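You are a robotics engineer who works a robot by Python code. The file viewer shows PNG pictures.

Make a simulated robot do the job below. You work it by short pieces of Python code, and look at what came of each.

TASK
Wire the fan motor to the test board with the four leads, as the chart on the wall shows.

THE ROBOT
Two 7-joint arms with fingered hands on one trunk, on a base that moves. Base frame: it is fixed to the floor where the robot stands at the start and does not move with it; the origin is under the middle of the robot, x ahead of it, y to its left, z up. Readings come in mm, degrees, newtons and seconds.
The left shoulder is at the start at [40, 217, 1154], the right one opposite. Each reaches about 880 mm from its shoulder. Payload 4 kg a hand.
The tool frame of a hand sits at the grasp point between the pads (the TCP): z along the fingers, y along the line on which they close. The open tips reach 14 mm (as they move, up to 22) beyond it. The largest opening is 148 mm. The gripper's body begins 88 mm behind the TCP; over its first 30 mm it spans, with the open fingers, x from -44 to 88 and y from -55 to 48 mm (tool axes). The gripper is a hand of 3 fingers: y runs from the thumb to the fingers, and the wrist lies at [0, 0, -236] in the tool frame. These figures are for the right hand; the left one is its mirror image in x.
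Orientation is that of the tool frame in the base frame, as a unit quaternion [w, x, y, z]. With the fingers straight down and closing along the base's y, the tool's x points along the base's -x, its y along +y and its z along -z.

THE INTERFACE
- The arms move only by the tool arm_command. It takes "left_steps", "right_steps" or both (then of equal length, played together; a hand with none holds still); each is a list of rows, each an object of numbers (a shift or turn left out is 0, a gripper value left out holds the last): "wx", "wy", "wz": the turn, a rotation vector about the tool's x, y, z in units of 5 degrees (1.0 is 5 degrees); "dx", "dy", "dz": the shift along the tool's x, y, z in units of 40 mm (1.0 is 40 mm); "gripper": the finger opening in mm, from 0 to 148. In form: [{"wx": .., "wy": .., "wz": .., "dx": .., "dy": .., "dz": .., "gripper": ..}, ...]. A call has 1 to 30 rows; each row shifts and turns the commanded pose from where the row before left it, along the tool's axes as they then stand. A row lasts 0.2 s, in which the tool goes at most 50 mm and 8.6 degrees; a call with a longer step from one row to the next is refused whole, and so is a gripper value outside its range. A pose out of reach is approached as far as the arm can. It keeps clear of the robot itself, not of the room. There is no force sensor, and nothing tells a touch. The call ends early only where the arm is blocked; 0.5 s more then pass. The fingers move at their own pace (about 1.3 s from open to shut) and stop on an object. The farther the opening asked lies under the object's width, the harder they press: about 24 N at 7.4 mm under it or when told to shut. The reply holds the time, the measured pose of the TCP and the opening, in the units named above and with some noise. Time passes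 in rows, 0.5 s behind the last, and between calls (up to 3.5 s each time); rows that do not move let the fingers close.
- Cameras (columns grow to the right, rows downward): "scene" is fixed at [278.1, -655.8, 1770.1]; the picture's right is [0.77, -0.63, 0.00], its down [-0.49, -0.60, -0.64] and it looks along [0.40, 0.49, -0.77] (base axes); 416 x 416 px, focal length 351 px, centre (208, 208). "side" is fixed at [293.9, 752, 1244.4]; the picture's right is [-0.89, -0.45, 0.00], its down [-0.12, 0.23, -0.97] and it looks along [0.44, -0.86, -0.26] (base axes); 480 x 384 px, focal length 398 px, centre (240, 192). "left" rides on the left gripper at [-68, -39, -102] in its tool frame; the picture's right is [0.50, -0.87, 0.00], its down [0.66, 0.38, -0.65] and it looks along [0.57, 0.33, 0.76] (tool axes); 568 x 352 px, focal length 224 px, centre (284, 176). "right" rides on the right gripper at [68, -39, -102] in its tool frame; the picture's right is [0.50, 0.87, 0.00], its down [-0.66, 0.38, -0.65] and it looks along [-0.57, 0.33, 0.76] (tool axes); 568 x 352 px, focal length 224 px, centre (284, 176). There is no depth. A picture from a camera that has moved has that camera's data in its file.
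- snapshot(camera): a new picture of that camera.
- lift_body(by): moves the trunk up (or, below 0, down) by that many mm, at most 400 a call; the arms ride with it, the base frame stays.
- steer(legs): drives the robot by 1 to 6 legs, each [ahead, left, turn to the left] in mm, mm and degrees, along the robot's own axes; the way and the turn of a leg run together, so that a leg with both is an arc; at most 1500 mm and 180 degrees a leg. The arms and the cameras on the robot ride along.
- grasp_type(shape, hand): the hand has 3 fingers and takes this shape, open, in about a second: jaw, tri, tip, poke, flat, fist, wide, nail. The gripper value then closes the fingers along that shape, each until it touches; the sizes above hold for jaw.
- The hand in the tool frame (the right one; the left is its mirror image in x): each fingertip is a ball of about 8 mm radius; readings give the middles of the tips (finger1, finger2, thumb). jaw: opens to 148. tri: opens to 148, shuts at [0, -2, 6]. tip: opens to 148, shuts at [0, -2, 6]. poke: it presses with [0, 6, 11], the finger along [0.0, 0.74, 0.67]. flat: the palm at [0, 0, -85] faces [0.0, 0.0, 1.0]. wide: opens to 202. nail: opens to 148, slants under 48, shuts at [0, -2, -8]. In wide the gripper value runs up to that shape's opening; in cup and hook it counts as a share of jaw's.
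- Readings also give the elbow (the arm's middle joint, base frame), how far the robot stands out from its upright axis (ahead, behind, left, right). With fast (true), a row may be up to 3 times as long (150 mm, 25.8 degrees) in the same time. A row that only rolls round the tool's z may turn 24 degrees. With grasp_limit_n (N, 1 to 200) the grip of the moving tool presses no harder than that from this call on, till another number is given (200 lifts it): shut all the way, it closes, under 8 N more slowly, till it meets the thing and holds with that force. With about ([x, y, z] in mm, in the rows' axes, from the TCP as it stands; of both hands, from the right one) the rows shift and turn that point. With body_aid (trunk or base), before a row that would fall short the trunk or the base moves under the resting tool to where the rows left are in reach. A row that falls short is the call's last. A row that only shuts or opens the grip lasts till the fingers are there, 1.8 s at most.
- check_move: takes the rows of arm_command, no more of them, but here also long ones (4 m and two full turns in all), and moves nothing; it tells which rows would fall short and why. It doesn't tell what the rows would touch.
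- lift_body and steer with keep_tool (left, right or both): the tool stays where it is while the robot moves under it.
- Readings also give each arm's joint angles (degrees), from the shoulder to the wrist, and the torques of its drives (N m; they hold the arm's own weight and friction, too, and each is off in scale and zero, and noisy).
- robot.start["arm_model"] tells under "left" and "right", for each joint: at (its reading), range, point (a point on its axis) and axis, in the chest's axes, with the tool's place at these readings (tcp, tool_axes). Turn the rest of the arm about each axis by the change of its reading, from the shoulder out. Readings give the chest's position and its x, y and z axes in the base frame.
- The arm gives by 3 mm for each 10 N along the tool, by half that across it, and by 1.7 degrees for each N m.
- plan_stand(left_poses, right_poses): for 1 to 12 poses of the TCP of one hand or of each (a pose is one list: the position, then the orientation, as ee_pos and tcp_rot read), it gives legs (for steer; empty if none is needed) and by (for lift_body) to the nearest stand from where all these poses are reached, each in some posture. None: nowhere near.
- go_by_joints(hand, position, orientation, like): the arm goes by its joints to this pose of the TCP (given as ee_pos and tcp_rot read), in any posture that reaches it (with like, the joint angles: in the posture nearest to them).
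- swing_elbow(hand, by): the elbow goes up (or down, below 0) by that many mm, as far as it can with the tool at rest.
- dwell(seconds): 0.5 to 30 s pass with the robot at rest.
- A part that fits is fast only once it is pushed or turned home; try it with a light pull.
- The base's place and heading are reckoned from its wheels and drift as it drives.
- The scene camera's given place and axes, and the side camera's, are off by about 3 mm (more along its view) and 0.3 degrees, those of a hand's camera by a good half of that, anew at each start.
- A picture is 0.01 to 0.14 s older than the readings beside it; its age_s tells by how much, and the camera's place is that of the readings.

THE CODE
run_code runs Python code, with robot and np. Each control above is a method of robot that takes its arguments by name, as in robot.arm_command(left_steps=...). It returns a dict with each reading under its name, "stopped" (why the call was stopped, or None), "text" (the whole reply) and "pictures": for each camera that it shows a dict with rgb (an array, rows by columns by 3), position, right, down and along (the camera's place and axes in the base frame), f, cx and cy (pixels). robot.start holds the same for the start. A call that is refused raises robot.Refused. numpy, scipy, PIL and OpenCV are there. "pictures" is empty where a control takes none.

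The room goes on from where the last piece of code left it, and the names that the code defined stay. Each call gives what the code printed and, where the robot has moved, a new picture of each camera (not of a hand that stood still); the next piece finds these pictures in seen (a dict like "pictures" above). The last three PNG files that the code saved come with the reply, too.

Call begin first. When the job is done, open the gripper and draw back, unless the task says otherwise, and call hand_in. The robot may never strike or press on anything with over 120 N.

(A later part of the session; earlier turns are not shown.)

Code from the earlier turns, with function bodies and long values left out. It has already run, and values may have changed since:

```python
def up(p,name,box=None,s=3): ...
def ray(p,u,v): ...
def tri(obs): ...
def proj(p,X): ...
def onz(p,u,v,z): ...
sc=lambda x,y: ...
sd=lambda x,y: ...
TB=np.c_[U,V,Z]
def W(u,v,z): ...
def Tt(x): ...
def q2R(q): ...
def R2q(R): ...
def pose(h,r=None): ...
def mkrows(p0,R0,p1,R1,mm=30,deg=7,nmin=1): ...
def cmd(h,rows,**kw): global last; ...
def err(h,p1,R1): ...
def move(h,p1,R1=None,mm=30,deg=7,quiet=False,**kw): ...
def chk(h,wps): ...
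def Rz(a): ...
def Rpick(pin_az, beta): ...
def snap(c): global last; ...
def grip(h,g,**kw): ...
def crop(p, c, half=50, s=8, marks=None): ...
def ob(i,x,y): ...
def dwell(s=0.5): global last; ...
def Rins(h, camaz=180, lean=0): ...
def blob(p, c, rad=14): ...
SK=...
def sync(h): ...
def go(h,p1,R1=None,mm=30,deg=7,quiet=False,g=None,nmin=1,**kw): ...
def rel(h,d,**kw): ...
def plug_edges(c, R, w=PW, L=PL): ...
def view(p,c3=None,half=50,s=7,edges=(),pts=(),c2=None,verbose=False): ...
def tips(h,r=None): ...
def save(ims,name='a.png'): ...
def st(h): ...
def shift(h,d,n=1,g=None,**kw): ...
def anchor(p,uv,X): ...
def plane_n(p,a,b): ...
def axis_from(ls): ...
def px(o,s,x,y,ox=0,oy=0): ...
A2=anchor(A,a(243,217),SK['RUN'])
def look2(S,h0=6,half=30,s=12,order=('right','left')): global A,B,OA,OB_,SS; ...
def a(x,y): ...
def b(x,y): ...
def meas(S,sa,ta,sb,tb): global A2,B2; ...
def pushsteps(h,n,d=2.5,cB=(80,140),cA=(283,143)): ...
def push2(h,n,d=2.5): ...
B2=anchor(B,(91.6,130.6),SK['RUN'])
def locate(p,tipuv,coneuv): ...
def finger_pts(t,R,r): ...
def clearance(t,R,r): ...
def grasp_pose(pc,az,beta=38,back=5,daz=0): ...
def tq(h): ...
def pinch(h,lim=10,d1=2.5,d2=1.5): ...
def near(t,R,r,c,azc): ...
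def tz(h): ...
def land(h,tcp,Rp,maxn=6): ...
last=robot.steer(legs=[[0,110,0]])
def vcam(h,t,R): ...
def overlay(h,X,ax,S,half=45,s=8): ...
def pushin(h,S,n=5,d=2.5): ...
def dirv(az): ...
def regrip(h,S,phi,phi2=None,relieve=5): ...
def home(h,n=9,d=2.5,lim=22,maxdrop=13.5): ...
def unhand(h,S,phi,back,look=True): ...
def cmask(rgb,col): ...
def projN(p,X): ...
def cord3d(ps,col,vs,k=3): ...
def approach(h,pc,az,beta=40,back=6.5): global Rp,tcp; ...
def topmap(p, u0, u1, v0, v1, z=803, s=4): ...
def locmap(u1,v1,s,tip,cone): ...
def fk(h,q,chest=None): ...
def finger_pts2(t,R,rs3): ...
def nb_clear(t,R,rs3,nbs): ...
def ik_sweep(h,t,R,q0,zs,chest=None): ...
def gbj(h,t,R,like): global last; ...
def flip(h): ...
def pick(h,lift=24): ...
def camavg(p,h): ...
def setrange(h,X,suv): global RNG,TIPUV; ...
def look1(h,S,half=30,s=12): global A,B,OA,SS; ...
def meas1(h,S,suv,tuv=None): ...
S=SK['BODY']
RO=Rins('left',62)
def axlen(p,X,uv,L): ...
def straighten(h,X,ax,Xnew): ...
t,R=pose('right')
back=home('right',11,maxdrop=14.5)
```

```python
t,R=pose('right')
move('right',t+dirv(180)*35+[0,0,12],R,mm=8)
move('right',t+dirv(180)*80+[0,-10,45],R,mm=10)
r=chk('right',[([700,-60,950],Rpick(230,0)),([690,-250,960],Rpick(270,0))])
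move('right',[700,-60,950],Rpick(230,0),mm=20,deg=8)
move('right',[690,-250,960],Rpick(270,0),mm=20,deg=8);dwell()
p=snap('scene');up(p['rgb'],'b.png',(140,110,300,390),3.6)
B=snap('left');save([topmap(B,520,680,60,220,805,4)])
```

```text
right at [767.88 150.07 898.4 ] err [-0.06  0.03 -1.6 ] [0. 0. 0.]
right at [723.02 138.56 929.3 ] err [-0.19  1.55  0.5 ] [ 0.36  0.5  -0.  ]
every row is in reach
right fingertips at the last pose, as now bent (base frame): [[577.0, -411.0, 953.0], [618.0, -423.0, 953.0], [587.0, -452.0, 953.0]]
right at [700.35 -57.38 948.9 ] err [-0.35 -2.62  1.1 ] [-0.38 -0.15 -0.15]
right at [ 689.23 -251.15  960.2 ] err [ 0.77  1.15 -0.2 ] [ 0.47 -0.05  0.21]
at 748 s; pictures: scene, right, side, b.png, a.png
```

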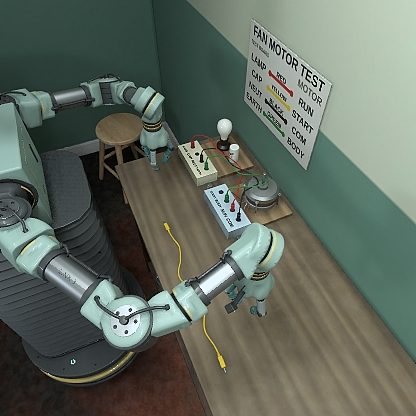

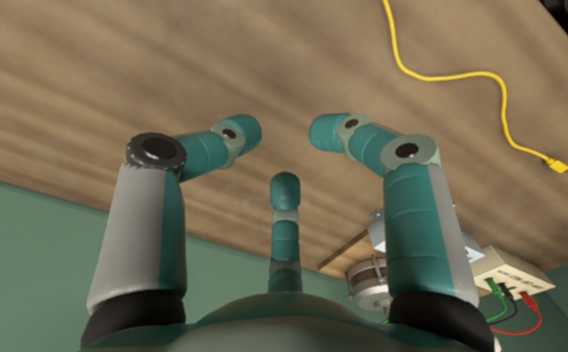

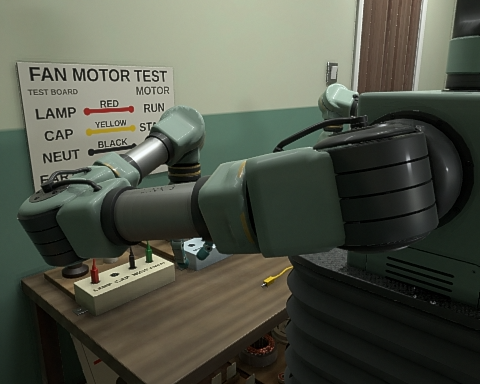

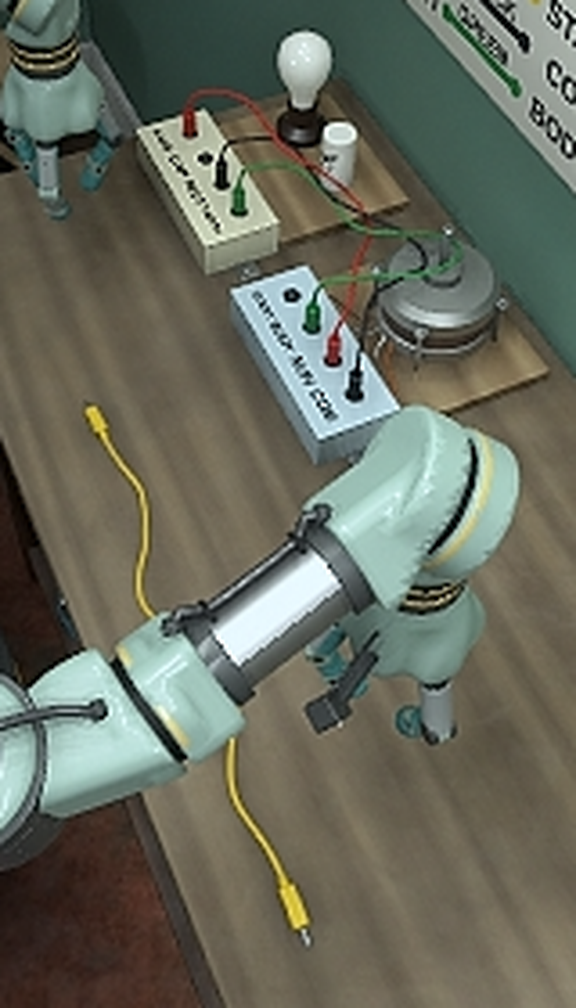

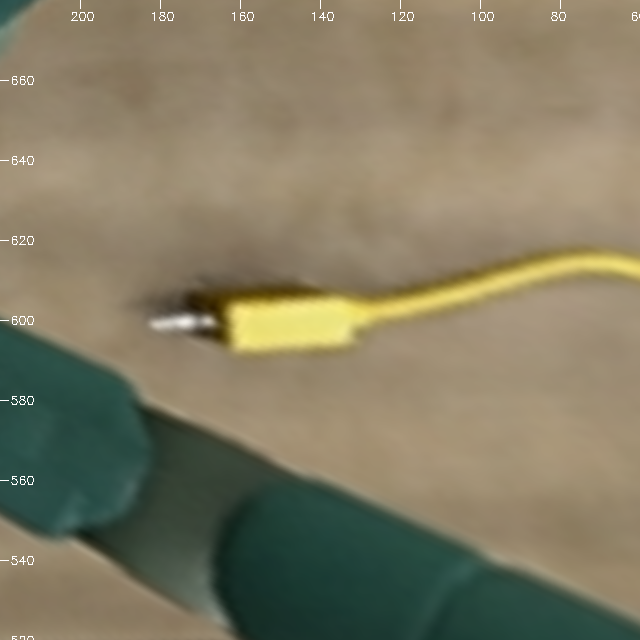

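```python
pc=np.array([600.5,153,805]);az=93
tcp,Rp=grasp_pose(pc,az,39,6.5,0)
S=SK['CAP']
r=chk('left',[([pc[0]+10,230,930],Rpick(60,0)),([pc[0],pc[1],885],Rpick(az,5)),(tcp+[0,0,50],Rp),(tcp,Rp),(tcp+[0,0,60],Rp),([660,260,920],Rpick(130,0)),([740,390,930],Rpick(175,-40)),(S+[-12,0,50],Rpick(180,-45)),(S+[-12,0,25],Rpick(180,-45)),(S+[0,0,33],Rpick(180,0))])
if 'every row' in r['text']:
    move('left',[pc[0]+10,230,930],Rpick(60,0),mm=20,deg=8)
    move('left',[pc[0],pc[1],885],Rpick(az,5),mm=15,deg=8);grip('left',45);dwell()
    A=snap('left');print(last['left_joint angles'])
    save([topmap(A,pc[0]-60,pc[0]+60,pc[1]-60,pc[1]+60,805,6)]);U1,V1=pc[0]+60,pc[1]+60
```

```text
left hand would fall short: row 6, 7, 8 (row 6: joint 2 at its end (1 is at the shoulder); short by 4.0 mm and 8.0 degrees; another posture of the arm reaches the last pose; with body_aid the robot looks for a place from which the rows are in reach)
left fingertips at the last pose, as now bent (base frame): [[906.0, 148.0, 872.0], [917.0, 189.0, 872.0], [877.0, 179.0, 871.0]]
at 748 s; pictures: scene, side
```

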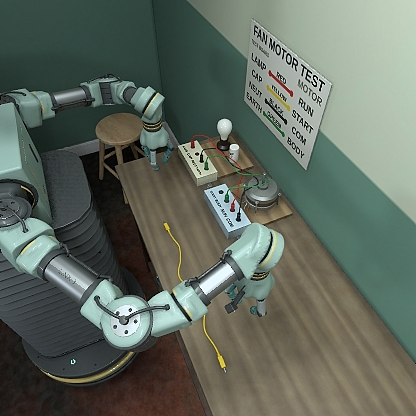

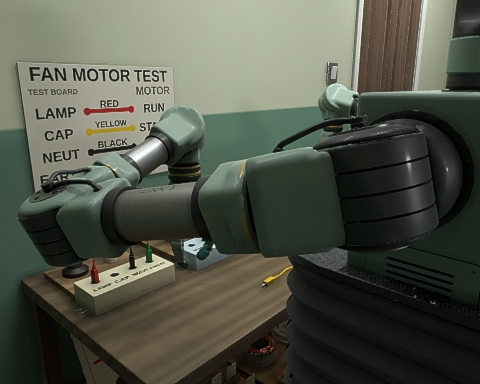

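```python
print(last['right_joint angles'])
r=chk('right',[([660,-50,950],Rpick(190,0)),([pc[0]+10,100,930],Rpick(120,0)),([pc[0],pc[1],885],Rpick(az,5)),(tcp+[0,0,50],Rp),(tcp,Rp),(tcp+[0,0,60],Rp),([660,260,920],Rpick(130,0)),([740,390,930],Rpick(175,-40)),(S+[-12,0,50],Rpick(180,-45)),(S+[-12,0,25],Rpick(180,-45)),(S+[0,0,33],Rpick(180,0))])
tO=S+[-175,201,82];print(tO)
r=chk('left',[(tO,RO)])
print({k:v for k,v in last.items() if 'chest' in k or 'base' in k})
```

```text
[80.8, 63.4, -66.3, 76.7, 129.6, -131.1, -30.9]
right hand would fall short: row 14, 15, 16, 17, 18, 19 (row 14: the arm would meet the other arm; short by 79.0 mm and 30.0 degrees; no clear posture reaches the last pose from here; it does with the base 141.0 mm ahead and 141.0 to the left; it does with the tool turned by [14.0, -26.0, 0.0] degrees about the base axes; with body_aid the robot looks for a place from which the rows are in reach)
right fingertips at the last pose, as now bent (base frame): [[917.0, 189.0, 872.0], [905.0, 149.0, 872.0], [877.0, 179.0, 872.0]]
[641.2 615.3 925.8]
every row is in reach
left fingertips at the last pose, as now bent (base frame): [[782.0, 437.0, 919.0], [771.0, 397.0, 920.0], [811.0, 408.0, 920.0]]
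{'chest position': [255.2, 195.5, 1154.4], 'chest axes': [[0.9606, -0.278, -0.0045], [0.278, 0.9606, 0.0015], [0.0039, -0.0027, 1.0]]}
at 748 s; pictures: scene, side
```

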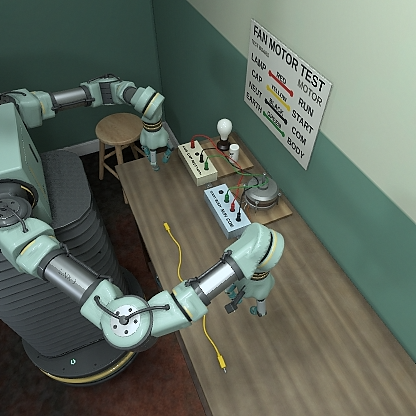

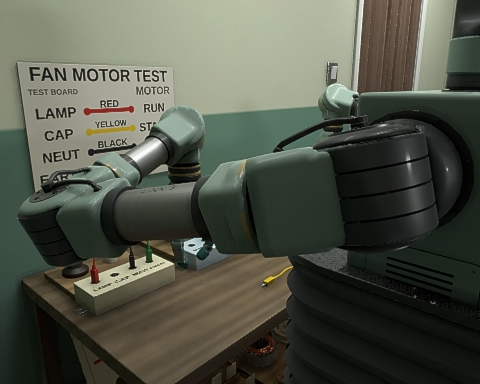

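```python
move('left',tO,RO,mm=25,deg=8);print(last['left_joint angles'],last['left_elbow'] if 'left_elbow' in last else '')
r=chk('right',[([660,-50,950],Rpick(190,0)),([pc[0]+10,100,930],Rpick(120,0)),([pc[0],pc[1],885],Rpick(az,5)),(tcp+[0,0,50],Rp),(tcp,Rp),(tcp+[0,0,60],Rp),([660,260,920],Rpick(130,0)),([740,390,930],Rpick(175,-40)),(S+[-12,0,50],Rpick(180,-45)),(S+[-12,0,10],Rpick(180,-45)),(S+[0,0,45],Rpick(180,-24)),(S+[0,0,33],Rpick(180,0)),(S+[0,0,8],Rpick(180,0))])
```

```text
left at [643.04 615.91 926.7 ] err [-1.84 -0.61 -0.9 ] [-0.07 -0.09  0.22]
[61.7, 58.1, -49.5, 107.4, 134.1, -140.1, -81.7] [623.9, 627.0, 1079.8]
right hand would fall short: row 19, 20 (row 19: joint 2 at its end (1 is at the shoulder); short by 9.0 mm and 18.0 degrees; no clear posture reaches the last pose from here; it does with the base 200.0 mm ahead and 0.0 to the left; it does with the tool turned by [14.0, -26.0, 0.0] degrees about the base axes; with body_aid the robot looks for a place from which the rows are in reach)
right fingertips at the last pose, as now bent (base frame): [[919.0, 189.0, 845.0], [907.0, 149.0, 845.0], [878.0, 179.0, 845.0]]
at 751 s; pictures: scene, left, side
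```

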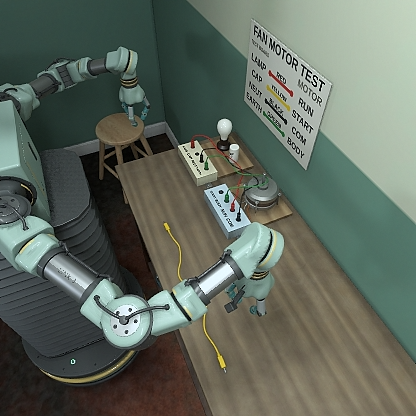

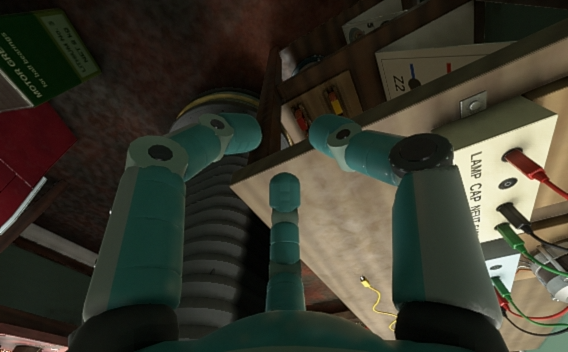

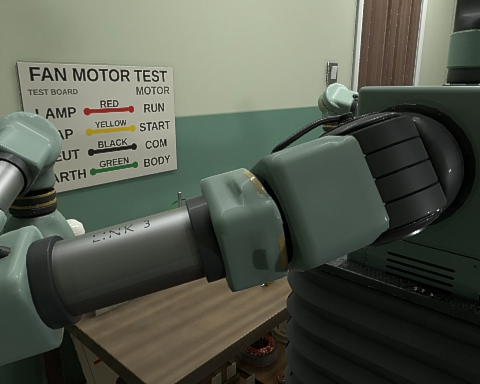

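```python
def PP(t,R):return [float(x) for x in TB@np.array(t,float)]+list(R2q(TB@R))
r=robot.plan_stand(left_poses=[PP(tcp,Rp),PP(tcp+[0,0,50],Rp),PP(tcp+[0,-10,-10],Rp),PP(S+[-12,0,25],Rpick(180,-45)),PP(S+[0,0,20],Rpick(180,0))])
print(r['text'])
r=robot.plan_stand(right_poses=[PP(tcp,Rp),PP(S+[-12,0,25],Rpick(180,-45)),PP(S+[0,0,10],Rpick(180,0))])
print(r['text'])
print(last['text'])
```

```text
legs: [[0.0, -75.0, 0.0], [0.0, 0.0, -30.0]]
by: 0.0
legs: [[0.0, 150.0, 0.0], [0.0, 0.0, 30.0]]
by: 0.0
time_s: 750.8
left_ee_pos: [787.9, 414.8, 926.7]
left_tcp_rot: [0.0, -0.614, 0.789, 0.001]
left_opening: 31.2
left_shape: tip
left_fingertips: [[-21.5, 12.1, 5.7], [21.6, 12.4, 5.8], [0.5, -24.5, 5.8]]
left_joint angles: [61.7, 58.1, -49.5, 107.4, 134.1, -140.1, -81.7]
left_joint torques: [13.16, 5.26, 6.44, 2.29, -0.12, 0.14, -0.14]
left_elbow: [623.9, 627.0, 1079.8]
right_ee_pos: [591.8, -430.6, 961.8]
right_tcp_rot: [-0.002, 0.14, 0.99, -0.002]
right_opening: 32.6
right_shape: tip
right_fingertips: [[21.1, 12.0, 5.9], [-21.0, 12.2, 6.2], [0.6, -23.7, 5.8]]
right_joint angles: [77.6, 63.0, -62.4, 76.6, 128.6, -132.2, -30.5]
right_joint torques: [11.1, 1.78, 8.29, 2.09, -0.08, -0.02, -0.09]
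right_elbow: [320.4, -376.7, 1133.9]
left joints allow a turn about the tool's z of: [100.0, -280.0]
trunk travel left (down, up): [-327.0, 179.0]
robot x, y, heading: [256.8, 196.6, -16.2]
stands out: [564.0, 276.0, 593.0, 600.0]
chest position: [255.0, 196.5, 1161.2]
chest axes: [[0.9606, -0.278, -0.004], [0.278, 0.9606, 0.0005], [0.0038, -0.0016, 1.0]]
at 751 s; pictures: scene, side
```

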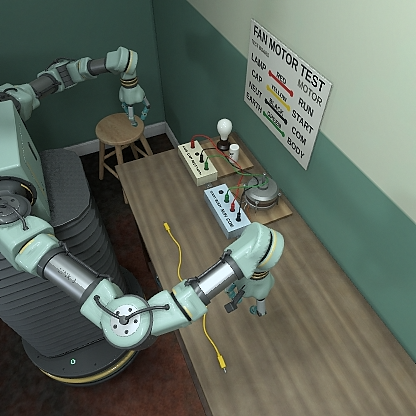

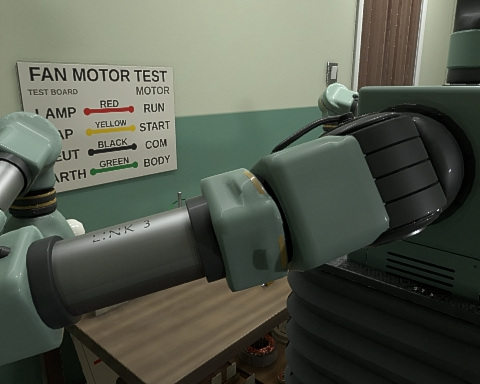

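```python
for dv in (120,180,240):
    o=np.array([0,dv,0]);print('LEFT, base to the right by',dv)
    r=chk('left',[(np.array([pc[0]+10,230,930])+o,Rpick(60,0)),(np.array([pc[0],pc[1],885])+o,Rpick(az,5)),(tcp+[0,0,50]+o,Rp),(tcp+o+[0,-10,-10],Rp),(tcp+[0,0,60]+o,Rp),(o+[660,260,920],Rpick(130,0)),(o+[740,390,930],Rpick(175,-40)),(o+S+[-12,0,50],Rpick(180,-45)),(o+S+[-12,0,15],Rpick(180,-45)),(o+S+[0,0,33],Rpick(180,0)),(o+S+[0,0,5],Rpick(180,0))])
for dv in (-80,-130):
    o=np.array([0,dv,0]);print('RIGHT, base to the left by',-dv)
    r=chk('right',[(o+[660,-50,950],Rpick(190,0)),(o+[pc[0]+10,100,930],Rpick(120,0)),(o+[pc[0],pc[1],885],Rpick(az,5)),(o+tcp+[0,0,50],Rp),(o+tcp,Rp),(o+tcp+[0,0,60],Rp),(o+[660,260,920],Rpick(130,0)),(o+[740,390,930],Rpick(175,-40)),(o+S+[-12,0,50],Rpick(180,-45)),(o+S+[-12,0,10],Rpick(180,-45)),(o+S+[0,0,45],Rpick(180,-24)),(o+S+[0,0,33],Rpick(180,0)),(o+S+[0,0,5],Rpick(180,0))])
```

```text
LEFT, base to the right by 120
every row is in reach
left fingertips at the last pose, as now bent (base frame): [[938.0, 264.0, 843.0], [950.0, 304.0, 843.0], [910.0, 294.0, 843.0]]
LEFT, base to the right by 180
every row is in reach
left fingertips at the last pose, as now bent (base frame): [[955.0, 322.0, 843.0], [967.0, 362.0, 843.0], [926.0, 352.0, 843.0]]
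LEFT, base to the right by 240
every row is in reach
left fingertips at the last pose, as now bent (base frame): [[972.0, 379.0, 843.0], [983.0, 420.0, 843.0], [943.0, 409.0, 843.0]]
RIGHT, base to the left by 80
right hand would fall short: row 19, 20 (row 19: joint 2 at its end (1 is at the shoulder); short by 2.0 mm and 4.0 degrees; no clear posture reaches the last pose from here; it does with the base 100.0 mm ahead and 0.0 to the left; it does with the tool turned by [14.0, -26.0, 0.0] degrees about the base axes; with body_aid the robot looks for a place from which the rows are in reach)
right fingertips at the last pose, as now bent (base frame): [[896.0, 112.0, 842.0], [885.0, 72.0, 842.0], [856.0, 102.0, 842.0]]
RIGHT, base to the left by 130
every row is in reach
right fingertips at the last pose, as now bent (base frame): [[882.0, 64.0, 842.0], [871.0, 24.0, 842.0], [842.0, 54.0, 842.0]]
at 751 s; pictures: scene, side
```

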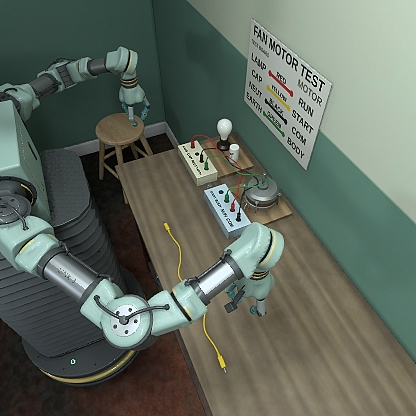

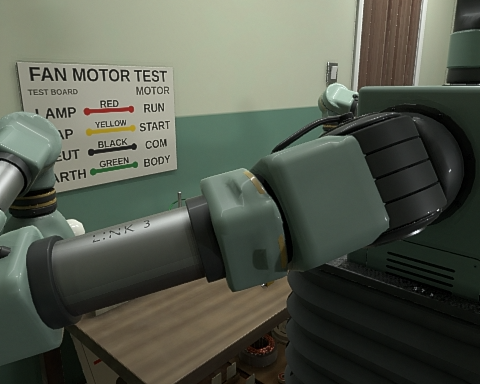

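```python
B0=snap('left')
last=robot.steer(legs=[[0,-120,0]]);print(last['stopped'],last['robot x, y, heading'])
print(pose('left')[0],pose('right')[0])
move('left',[660,330,930],Rpick(140,-20),mm=20,deg=8);dwell()
A=snap('left');
save([topmap(A,750,870,280,500,843.8,5)]);print(SK)
```

```text
None [216.4, 82.7, -16.4]
[644.77 493.44 927.5 ] [ 687.19 -374.28  961.1 ]
left at [658.49 332.38 929.8 ] err [ 1.51 -2.38  0.2 ] [ 0.04 -0.26 -0.22]
{'START': array([819.6, 194. , 843. ]), 'BODY': array([820.1, 149.3, 843. ]), 'RUN': array([820.6, 104.6, 843. ]), 'COM': array([821.1,  59.9, 843. ]), 'LAMP': array([815.6, 459.6, 843.8]), 'CAP': array([816.2, 414.3, 843.8]), 'NEUT': array([816.9, 369. , 843.8]), 'EARTH': array([817.4, 323.7, 843.8])}
at 757 s; pictures: scene, right, left, side, a.png
```

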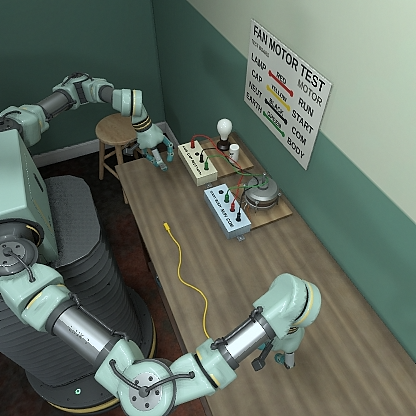

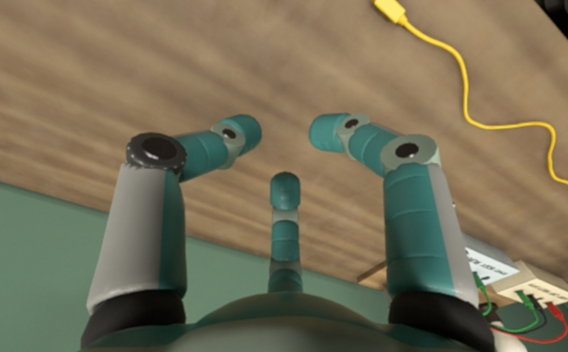

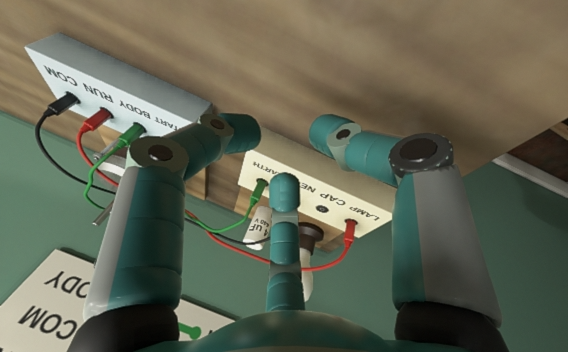

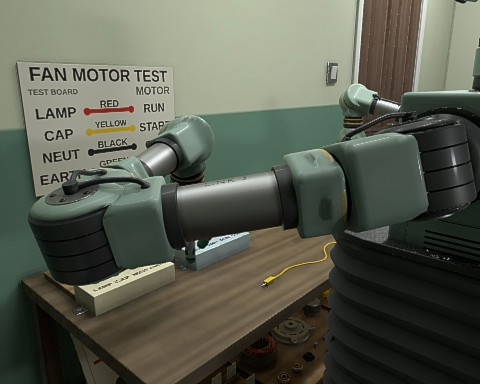

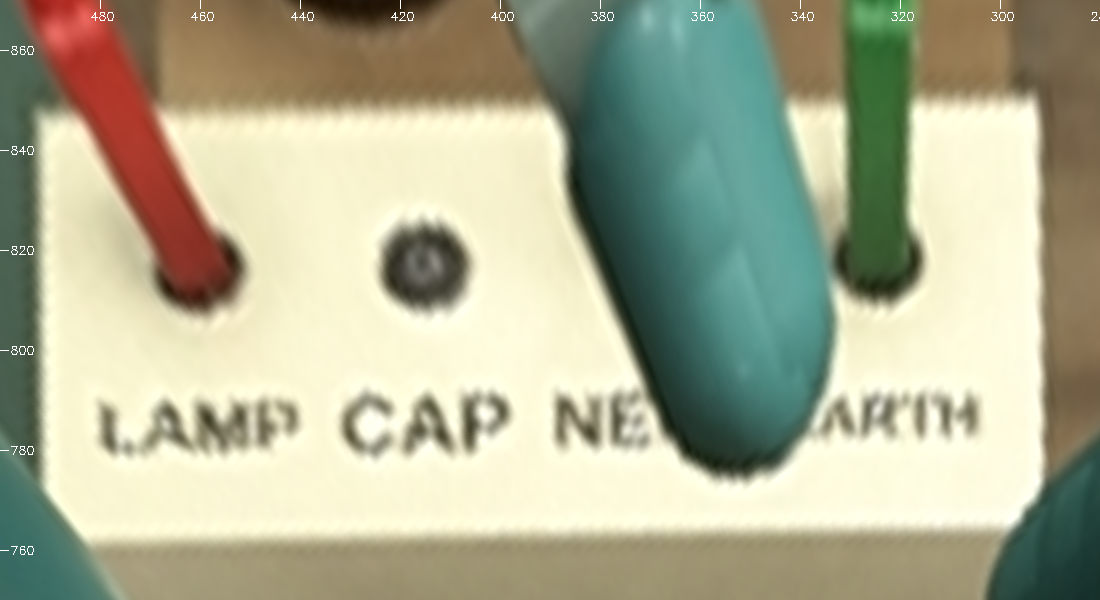

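```python
SK['CAP']=np.array([816.8,414.8,843.8]);S=SK['CAP']
move('left',[pc[0]+10,230,930],Rpick(110,0),mm=20,deg=8)
move('left',[pc[0],pc[1],885],Rpick(az,5),mm=15,deg=8);grip('left',45);dwell()
A=snap('left');print(last['left_joint angles'])
save([topmap(A,pc[0]-60,pc[0]+60,pc[1]-60,pc[1]+60,805,6)]);U1,V1=pc[0]+60,pc[1]+60
r=chk('left',[(tcp+[0,0,50],Rp),(tcp+[0,-10,-10],Rp),(tcp+[0,0,60],Rp),([660,260,920],Rpick(130,0)),([740,390,930],Rpick(175,-40)),(S+[-12,0,50],Rpick(180,-45)),(S+[-12,0,15],Rpick(180,-45)),(S+[0,0,33],Rpick(180,0)),(S+[0,0,5],Rpick(180,0))])
```

```text
left at [611.13 228.71 929.6 ] err [-0.63  1.29  0.4 ] [ 0.11  0.04 -0.13]
left at [600.89 153.78 883.9 ] err [-0.39 -0.78  1.1 ] [-0.04 -0.24  0.1 ]
left open 43.2 [[-26.2, 14.9, 6.0], [25.8, 15.1, 6.0], [-0.5, -29.9, 6.2]]
[81.2, 14.2, -86.5, 108.0, 125.0, -122.5, 49.0]
every row is in reach
left fingertips at the last pose, as now bent (base frame): [[906.0, 144.0, 845.0], [921.0, 195.0, 844.0], [870.0, 182.0, 844.0]]
at 762 s; pictures: scene, left, side, a.png
```

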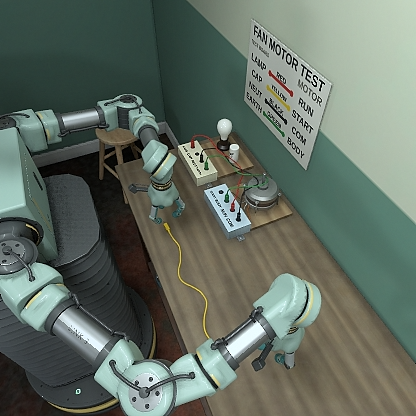

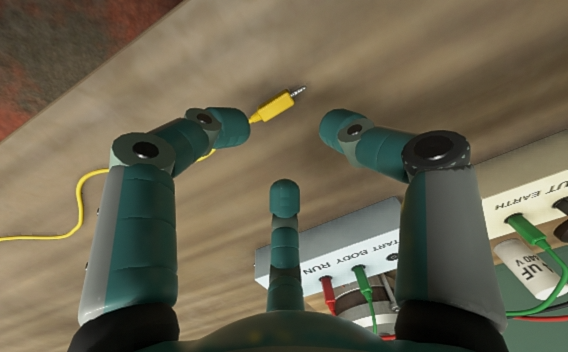

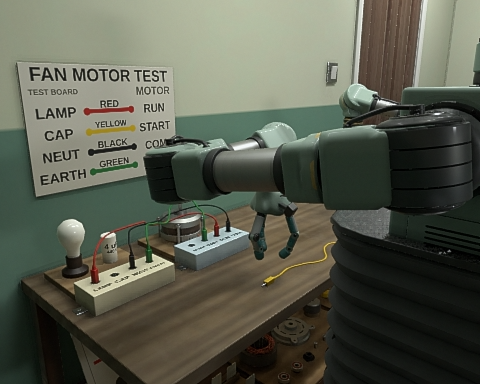

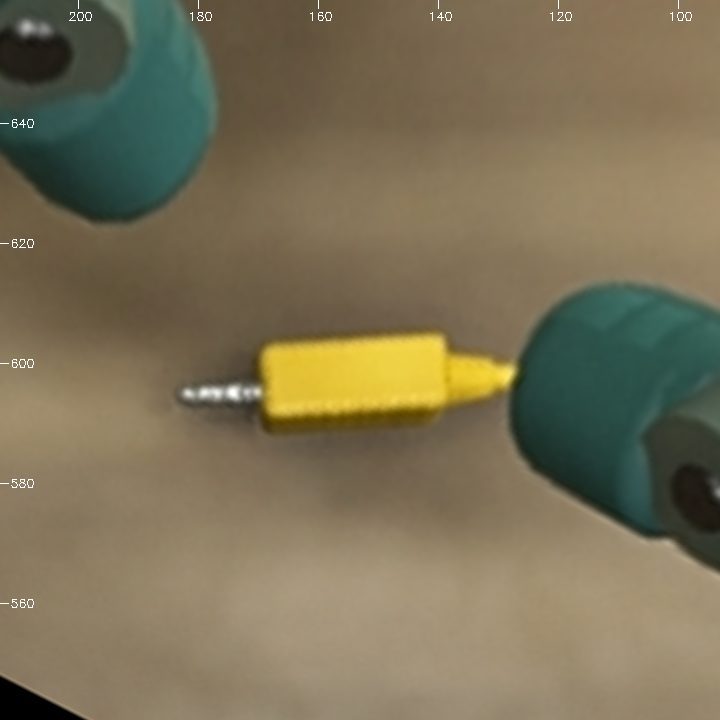

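```python
pc,az=locmap(U1,V1,6,(177,395),(500,376))
im=approach('left',pc,az,39);save([im])
```

```text
centre [596.43 153.59 805.  ] az 93.4 len 53.9
box clearance (np.float64(111.0), 0, np.float64(2.0), 0)
left open 26.3 [[-18.2, 11.2, 5.4], [17.8, 10.7, 5.9], [1.1, -21.4, 5.9]]
left at [596.62 148.71 867.3 ] err [ 0.02  1.26 -0.35] [-0.19  0.13 -0.02]
left at [596.94 150.88 832.3 ] err [-0.3  -0.91 -1.35] [ 0.14 -0.29 -0.07]
origin 224 90 scale 4
at 766 s; pictures: scene, left, side, a.png
```

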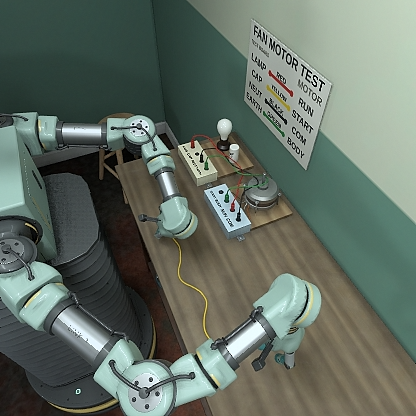

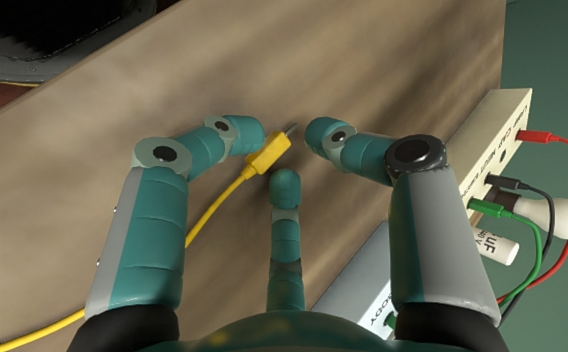

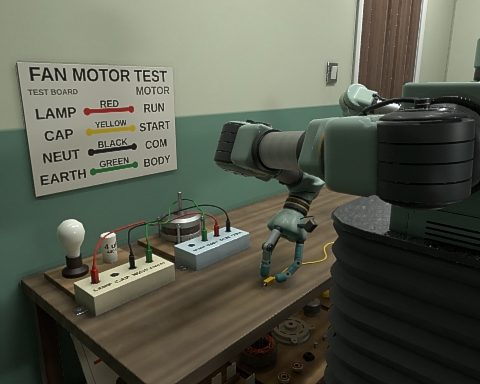

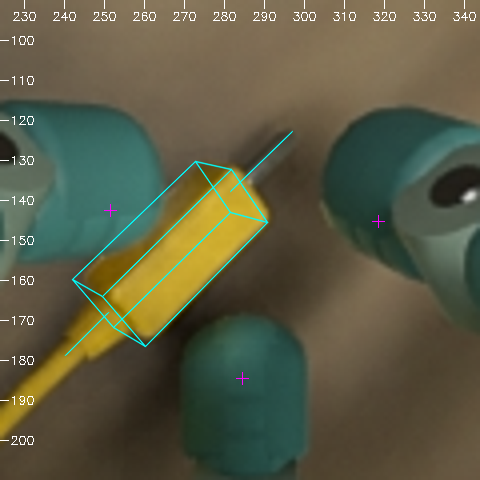

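```python
pick('left')
```

```text
left at [596.04 151.46 823.8 ] err [ 0.6  -1.48  0.15] [ 0.39  0.38 -0.09]
16.16
left tcp [595.6  149.36 820.3 ] open 27.3 tips [[-19.4, 10.8, 6.3], [17.8, 10.7, 5.9], [1.1, -21.4, 5.9]] tq [16.24, -0.81, 5.7, 0.61, -0.06, -0.12, -0.14]
left tcp [596.25 148.92 819.3 ] open 27.6 tips [[-17.8, 9.8, 5.3], [17.9, 9.3, 6.2], [1.1, -21.4, 5.9]] tq [14.79, -0.14, 4.84, 1.22, -0.03, 0.14, -0.08]
contact
   tips z [808.95 808.75 828.04] sep 35.7
origin 224 90 scale 4
left tcp [595.6  151.54 819.1 ] open 6.4 tips [[-13.1, 6.1, 6.1], [11.8, 5.3, 6.3], [-0.3, -5.9, 5.6]] tq [15.84, -0.18, 5.9, 1.16, 0.03, 0.03, -0.16]
   tips z [810.47 810.92 818.43] sep 24.9
left tcp [595.95 151.43 818.5 ] open 6.5 tips [[-13.1, 6.1, 6.1], [11.8, 5.3, 6.3], [0.5, -7.2, 5.5]] tq [14.45, 0.08, 5.21, 0.98, -0.34, 0.08, -0.16]
   tips z [809.87 810.32 818.73] sep 24.9
left tcp [596.66 148.93 819.6 ] open 6.7 tips [[-13.1, 6.1, 6.1], [11.8, 6.2, 5.9], [0.5, -7.2, 5.5]] tq [12.04, 0.39, 3.74, 0.57, -0.03, 0.68, -0.13]
   tips z [810.96 811.17 819.87] sep 24.9
left tcp [596.72 148.74 819.6 ] open 6.4 tips [[-11.2, 5.1, 5.3], [10.9, 4.6, 5.8], [0.5, -7.2, 5.5]] tq [12.89, 0.1, 4.01, 1.12, -0.21, 0.67, -0.06]
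   tips z [812.22 812.25 819.88] sep 22.1
origin 224 90 scale 4
left tcp [596.56 151.82 827.8 ] open 5.7 tips [[-11.2, 5.1, 5.3], [11.3, 4.9, 4.9], [0.6, -4.2, 4.6]] tq [16.83, -0.27, 5.72, 0.77, 0.07, -0.07, -0.14]
left tcp [596.39 151.35 838.1 ] open 5.4 tips [[-12.4, 6.6, 5.1], [11.3, 4.9, 4.9], [0.6, -4.2, 4.6]] tq [16.66, 0.21, 5.87, 0.89, 0.07, -0.06, -0.13]
left tcp [596.36 151.45 838.1 ] open 4.0 tips [[-12.4, 6.6, 5.1], [10.7, 5.1, 4.6], [0.3, -2.7, 4.1]] tq [17.0, 0.75, 6.11, 0.71, 0.12, -0.03, -0.1]
   tips z [829.93 831.37 836.6 ] sep 23.2
origin 224 90 scale 4
at 778 s; pictures: scene, left, side, a.png
```

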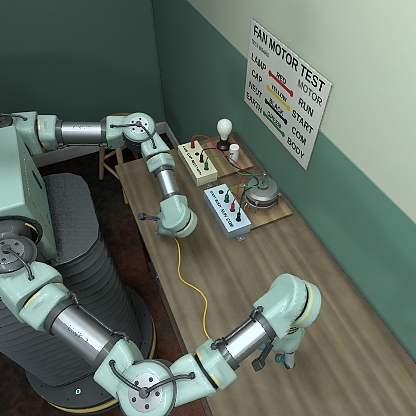

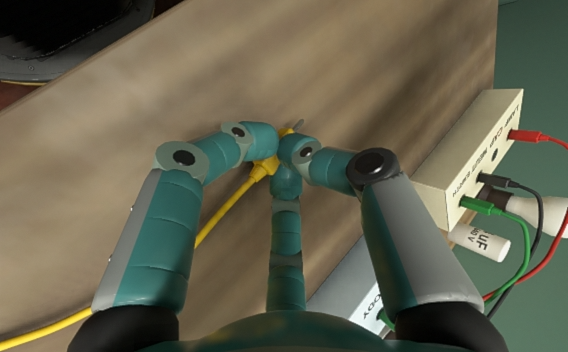

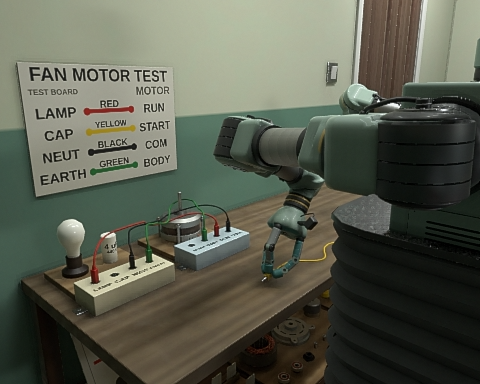

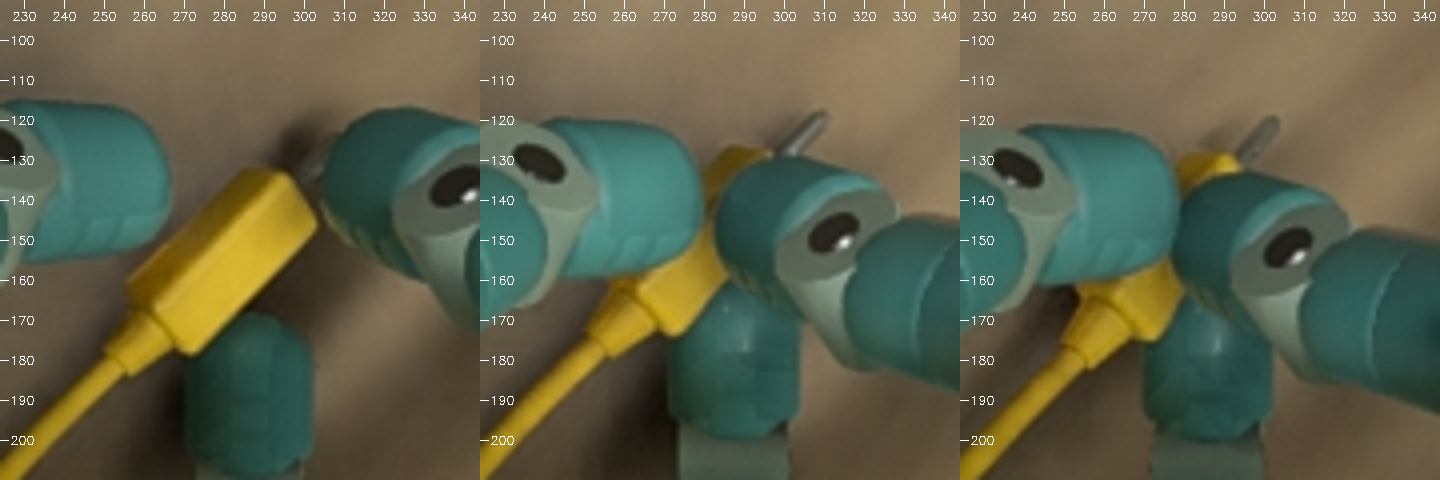

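```python
move('left',[625,240,875],Rpick(105,25),mm=8,deg=4)
move('left',[680,340,915],Rpick(140,-10),mm=8,deg=4)
Rh=Rpick(180,-45)
move('left',[750,410,915],Rh,mm=8,deg=4);dwell();st('left')
p=snap('scene');up(p['rgb'],'b.png',(140,110,300,390),3.6)
```

```text
left at [623.68 238.65 875.1 ] err [ 1.32  1.35 -0.1 ] [-0.07  0.01 -0.06]
left at [680.96 341.84 915.6 ] err [-0.96 -1.84 -0.6 ] [-0.29 -0.08  0.39]
left at [750.02 410.43 915.3 ] err [-0.02 -0.43 -0.3 ] [ 0.24  0.29 -0.31]
left tcp [749.93 410.41 915.1 ] open 5.6 tips [[-12.4, 6.6, 5.1], [10.7, 5.1, 4.6], [-0.4, -4.0, 4.3]] tq [12.55, 4.05, 6.73, 2.37, -0.54, 0.24, 0.01]
at 789 s; pictures: scene, left, side, b.png
```

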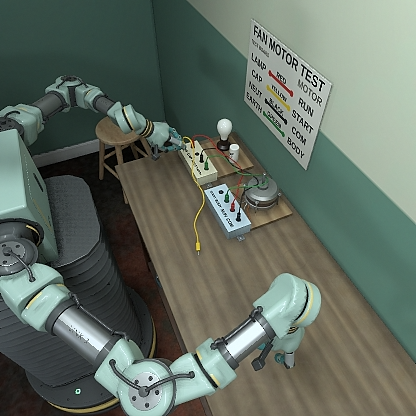

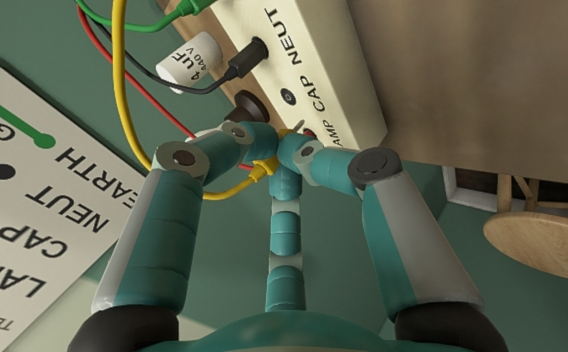

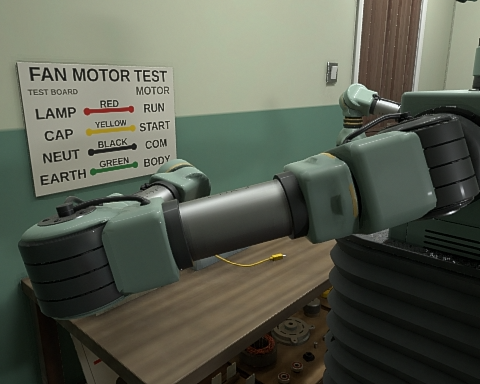

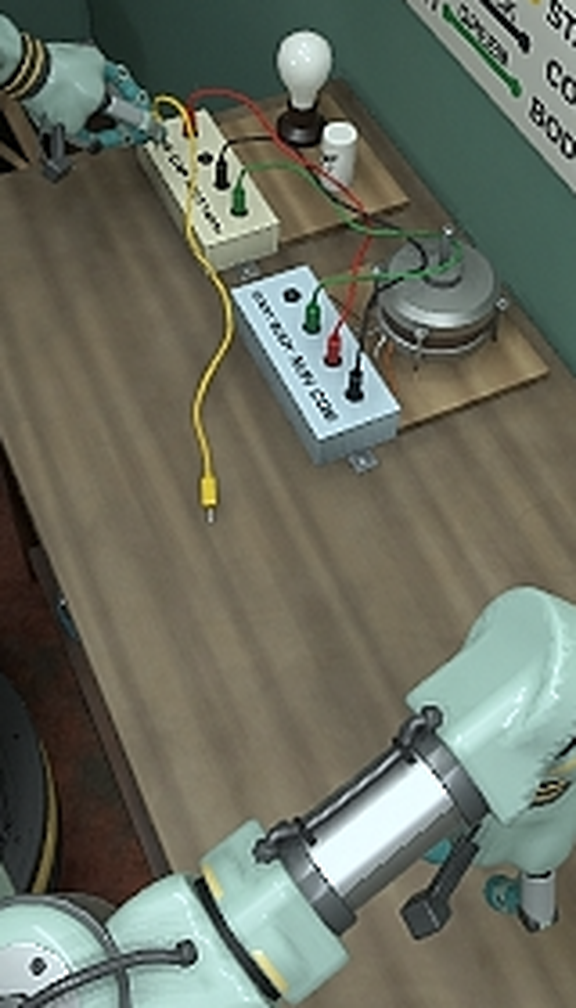

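```python
tO2=S+[-182,-205,86];RO2=Rins('right',298)
r=chk('right',[([660,-50,960],Rpick(320,0)),(tO2,RO2)])
if 'every row' in r['text']:
    move('right',[660,-50,960],Rpick(320,0),mm=25,deg=8)
    move('right',tO2,RO2,mm=20,deg=8)
    tt=np.array([-1.5,-15.5,35.])
    move('left',S+[-4,0,18]-Rh@tt,Rh,mm=6,deg=4)
    move('left',S+[0,0,14]-Rh@tt,Rh,mm=4,deg=4)
    look2(S,10,30,12,('left','right'));st('left')
```

```text
every row is in reach
right fingertips at the last pose, as now bent (base frame): [[650.0, 9.0, 926.0], [662.0, 49.0, 926.0], [690.0, 18.0, 926.0]]
right at [659.29 -48.45 960.3 ] err [ 0.71 -1.55 -0.3 ] [0.19 0.12 0.03]
right at [636.32 206.18 931.2 ] err [-1.52  3.62 -1.4 ] [ 0.04 -0.32 -0.02]
left at [800.07 415.84 898.9 ] err [-1.06  0.46 -1.39] [ 0.14 -0.01 -0.2 ]
left at [801.6  414.51 891.7 ] err [1.41 1.79 1.81] [ 0.14 -0.01 -0.2 ]
origin 277 89 scale 12
origin 25 160 scale 12
left tcp [801.53 414.38 891.9 ] open 5.6 tips [[-12.4, 6.6, 5.1], [10.7, 5.1, 4.6], [-0.4, -4.0, 4.3]] tq [13.84, 4.21, 7.16, 2.64, -0.52, 0.3, -0.04]
at 800 s; pictures: scene, right, left, side, a.png
```

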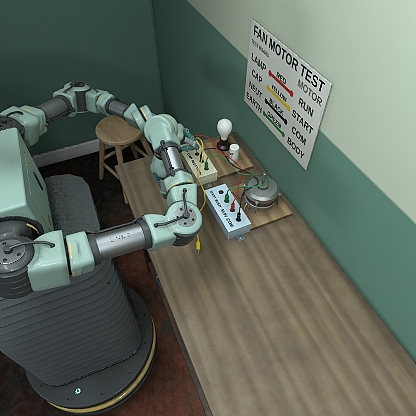

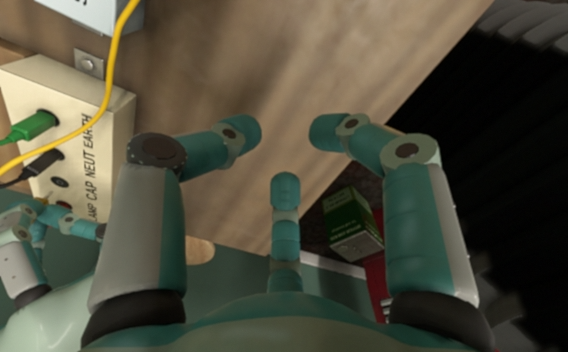

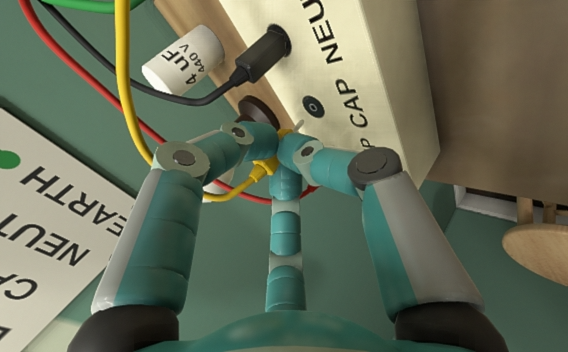

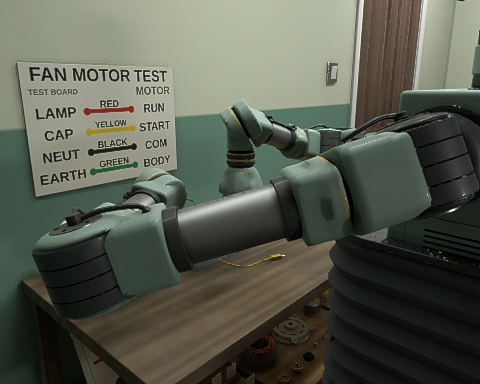

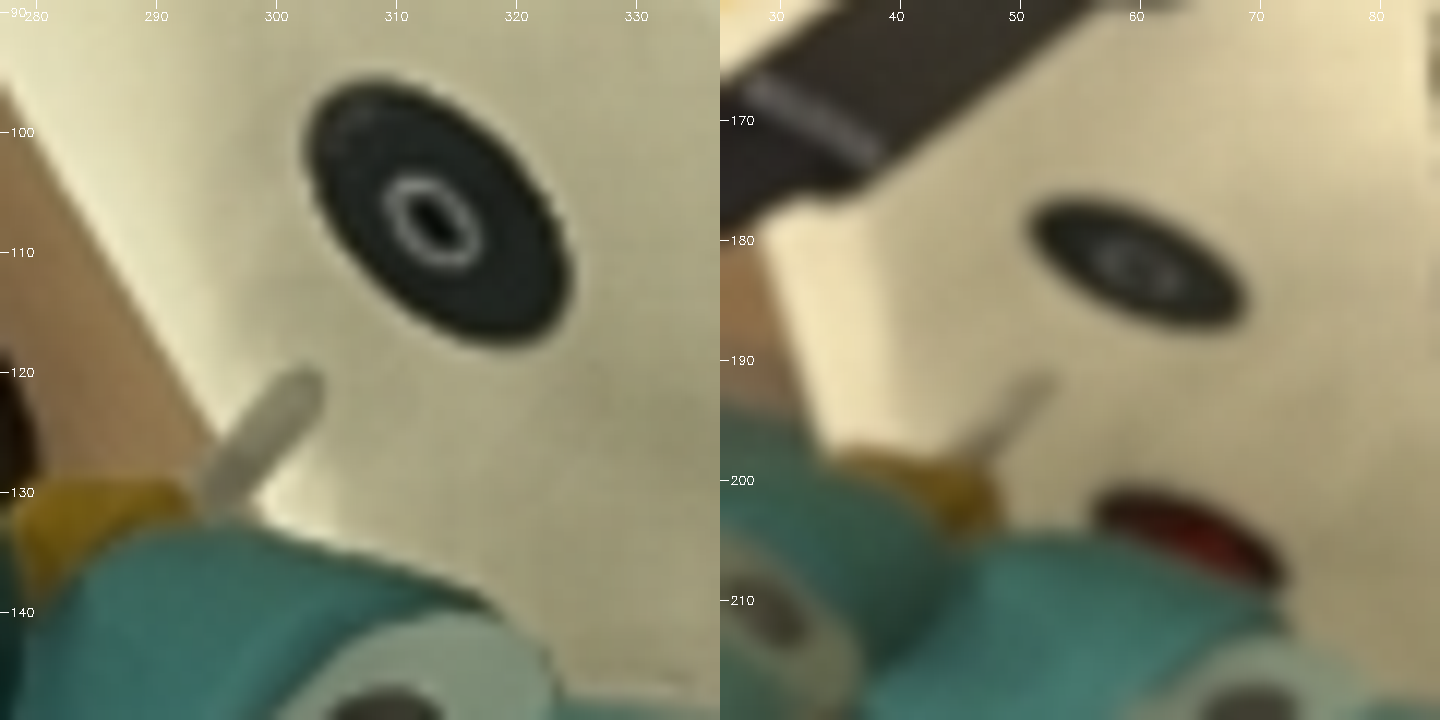

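```python
d=meas(S,(433,222),(309,378),(1139,266),(1050,379));X=S+d
ax,e=axis_from([(A2,a(309,378),a(210,498)),(B2,b(1050,379),b(963,458))]);print(ax,e)
tt=setrange('left',X,a(433,222))
overlay('left',X,ax,S)
```

```text
tip-socket [-2.51 -0.65 14.62] [0.1, 0.1]
[-0.03 -0.07 -1.  ] [ 0. -0.]
range 152.9489136882907 pix [302.68 120.57] tool tip [ -1.68 -15.1   33.49] axis [-0.06 -0.73  0.68]
tool frame tip [ -2.22 -13.74  33.56] [-0.06 -0.73  0.68]
origin 230 109 scale 8
origin -17 169 scale 8
at 800 s; pictures: a.png
```

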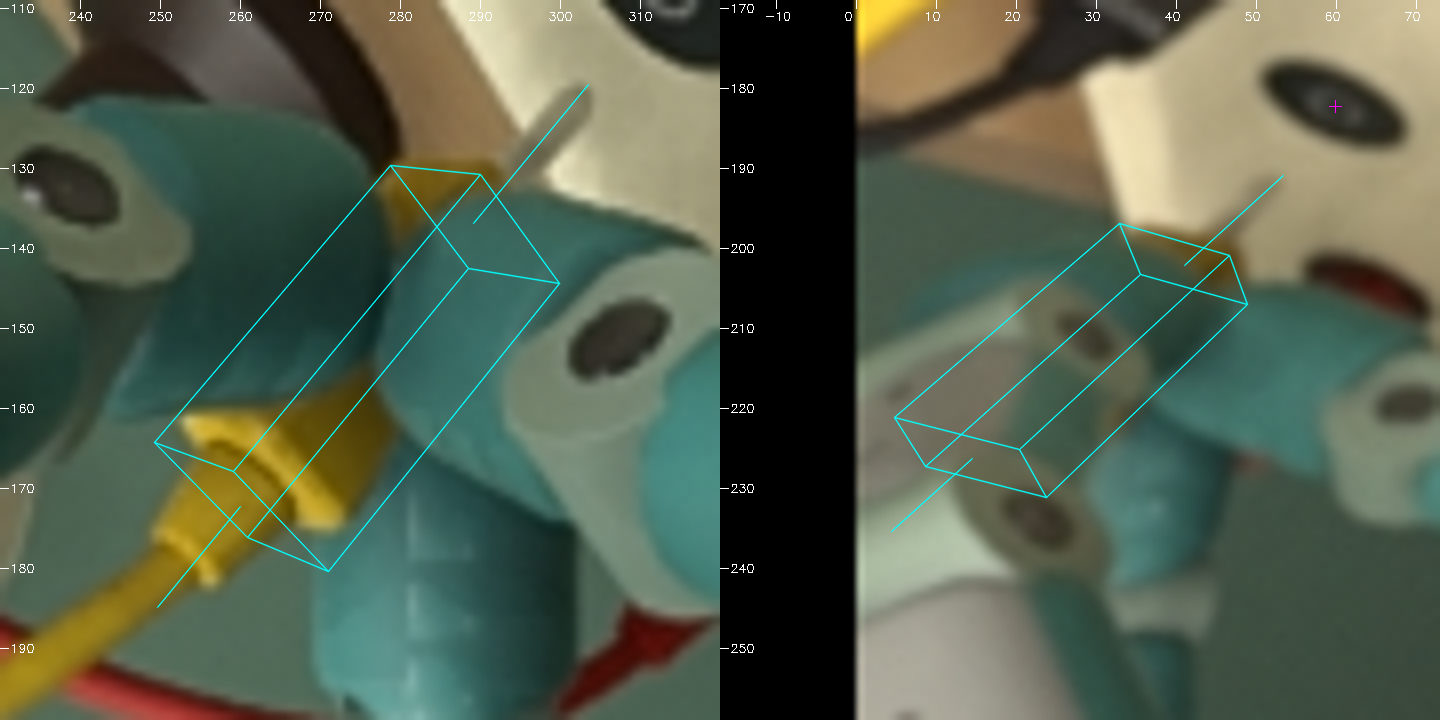

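```python
straighten('left',X,[0.01,-0.02,-1],S+[0,0,4.5])
look2(S,3,30,12,('left','right'));st('left')
```

```text
left at [805.18 413.98 882.8 ] err [-0.81  0.39 -0.9 ] [-0.1  -0.02  0.43]
origin 276 90 scale 12
origin 30 156 scale 12
left tcp [805.03 414.14 882.7 ] open 5.6 tips [[-12.4, 6.6, 5.1], [10.7, 5.1, 4.6], [-0.4, -4.0, 4.3]] tq [14.57, 4.58, 7.3, 2.94, -0.5, 0.25, -0.11]
at 802 s; pictures: scene, left, side, a.png
```

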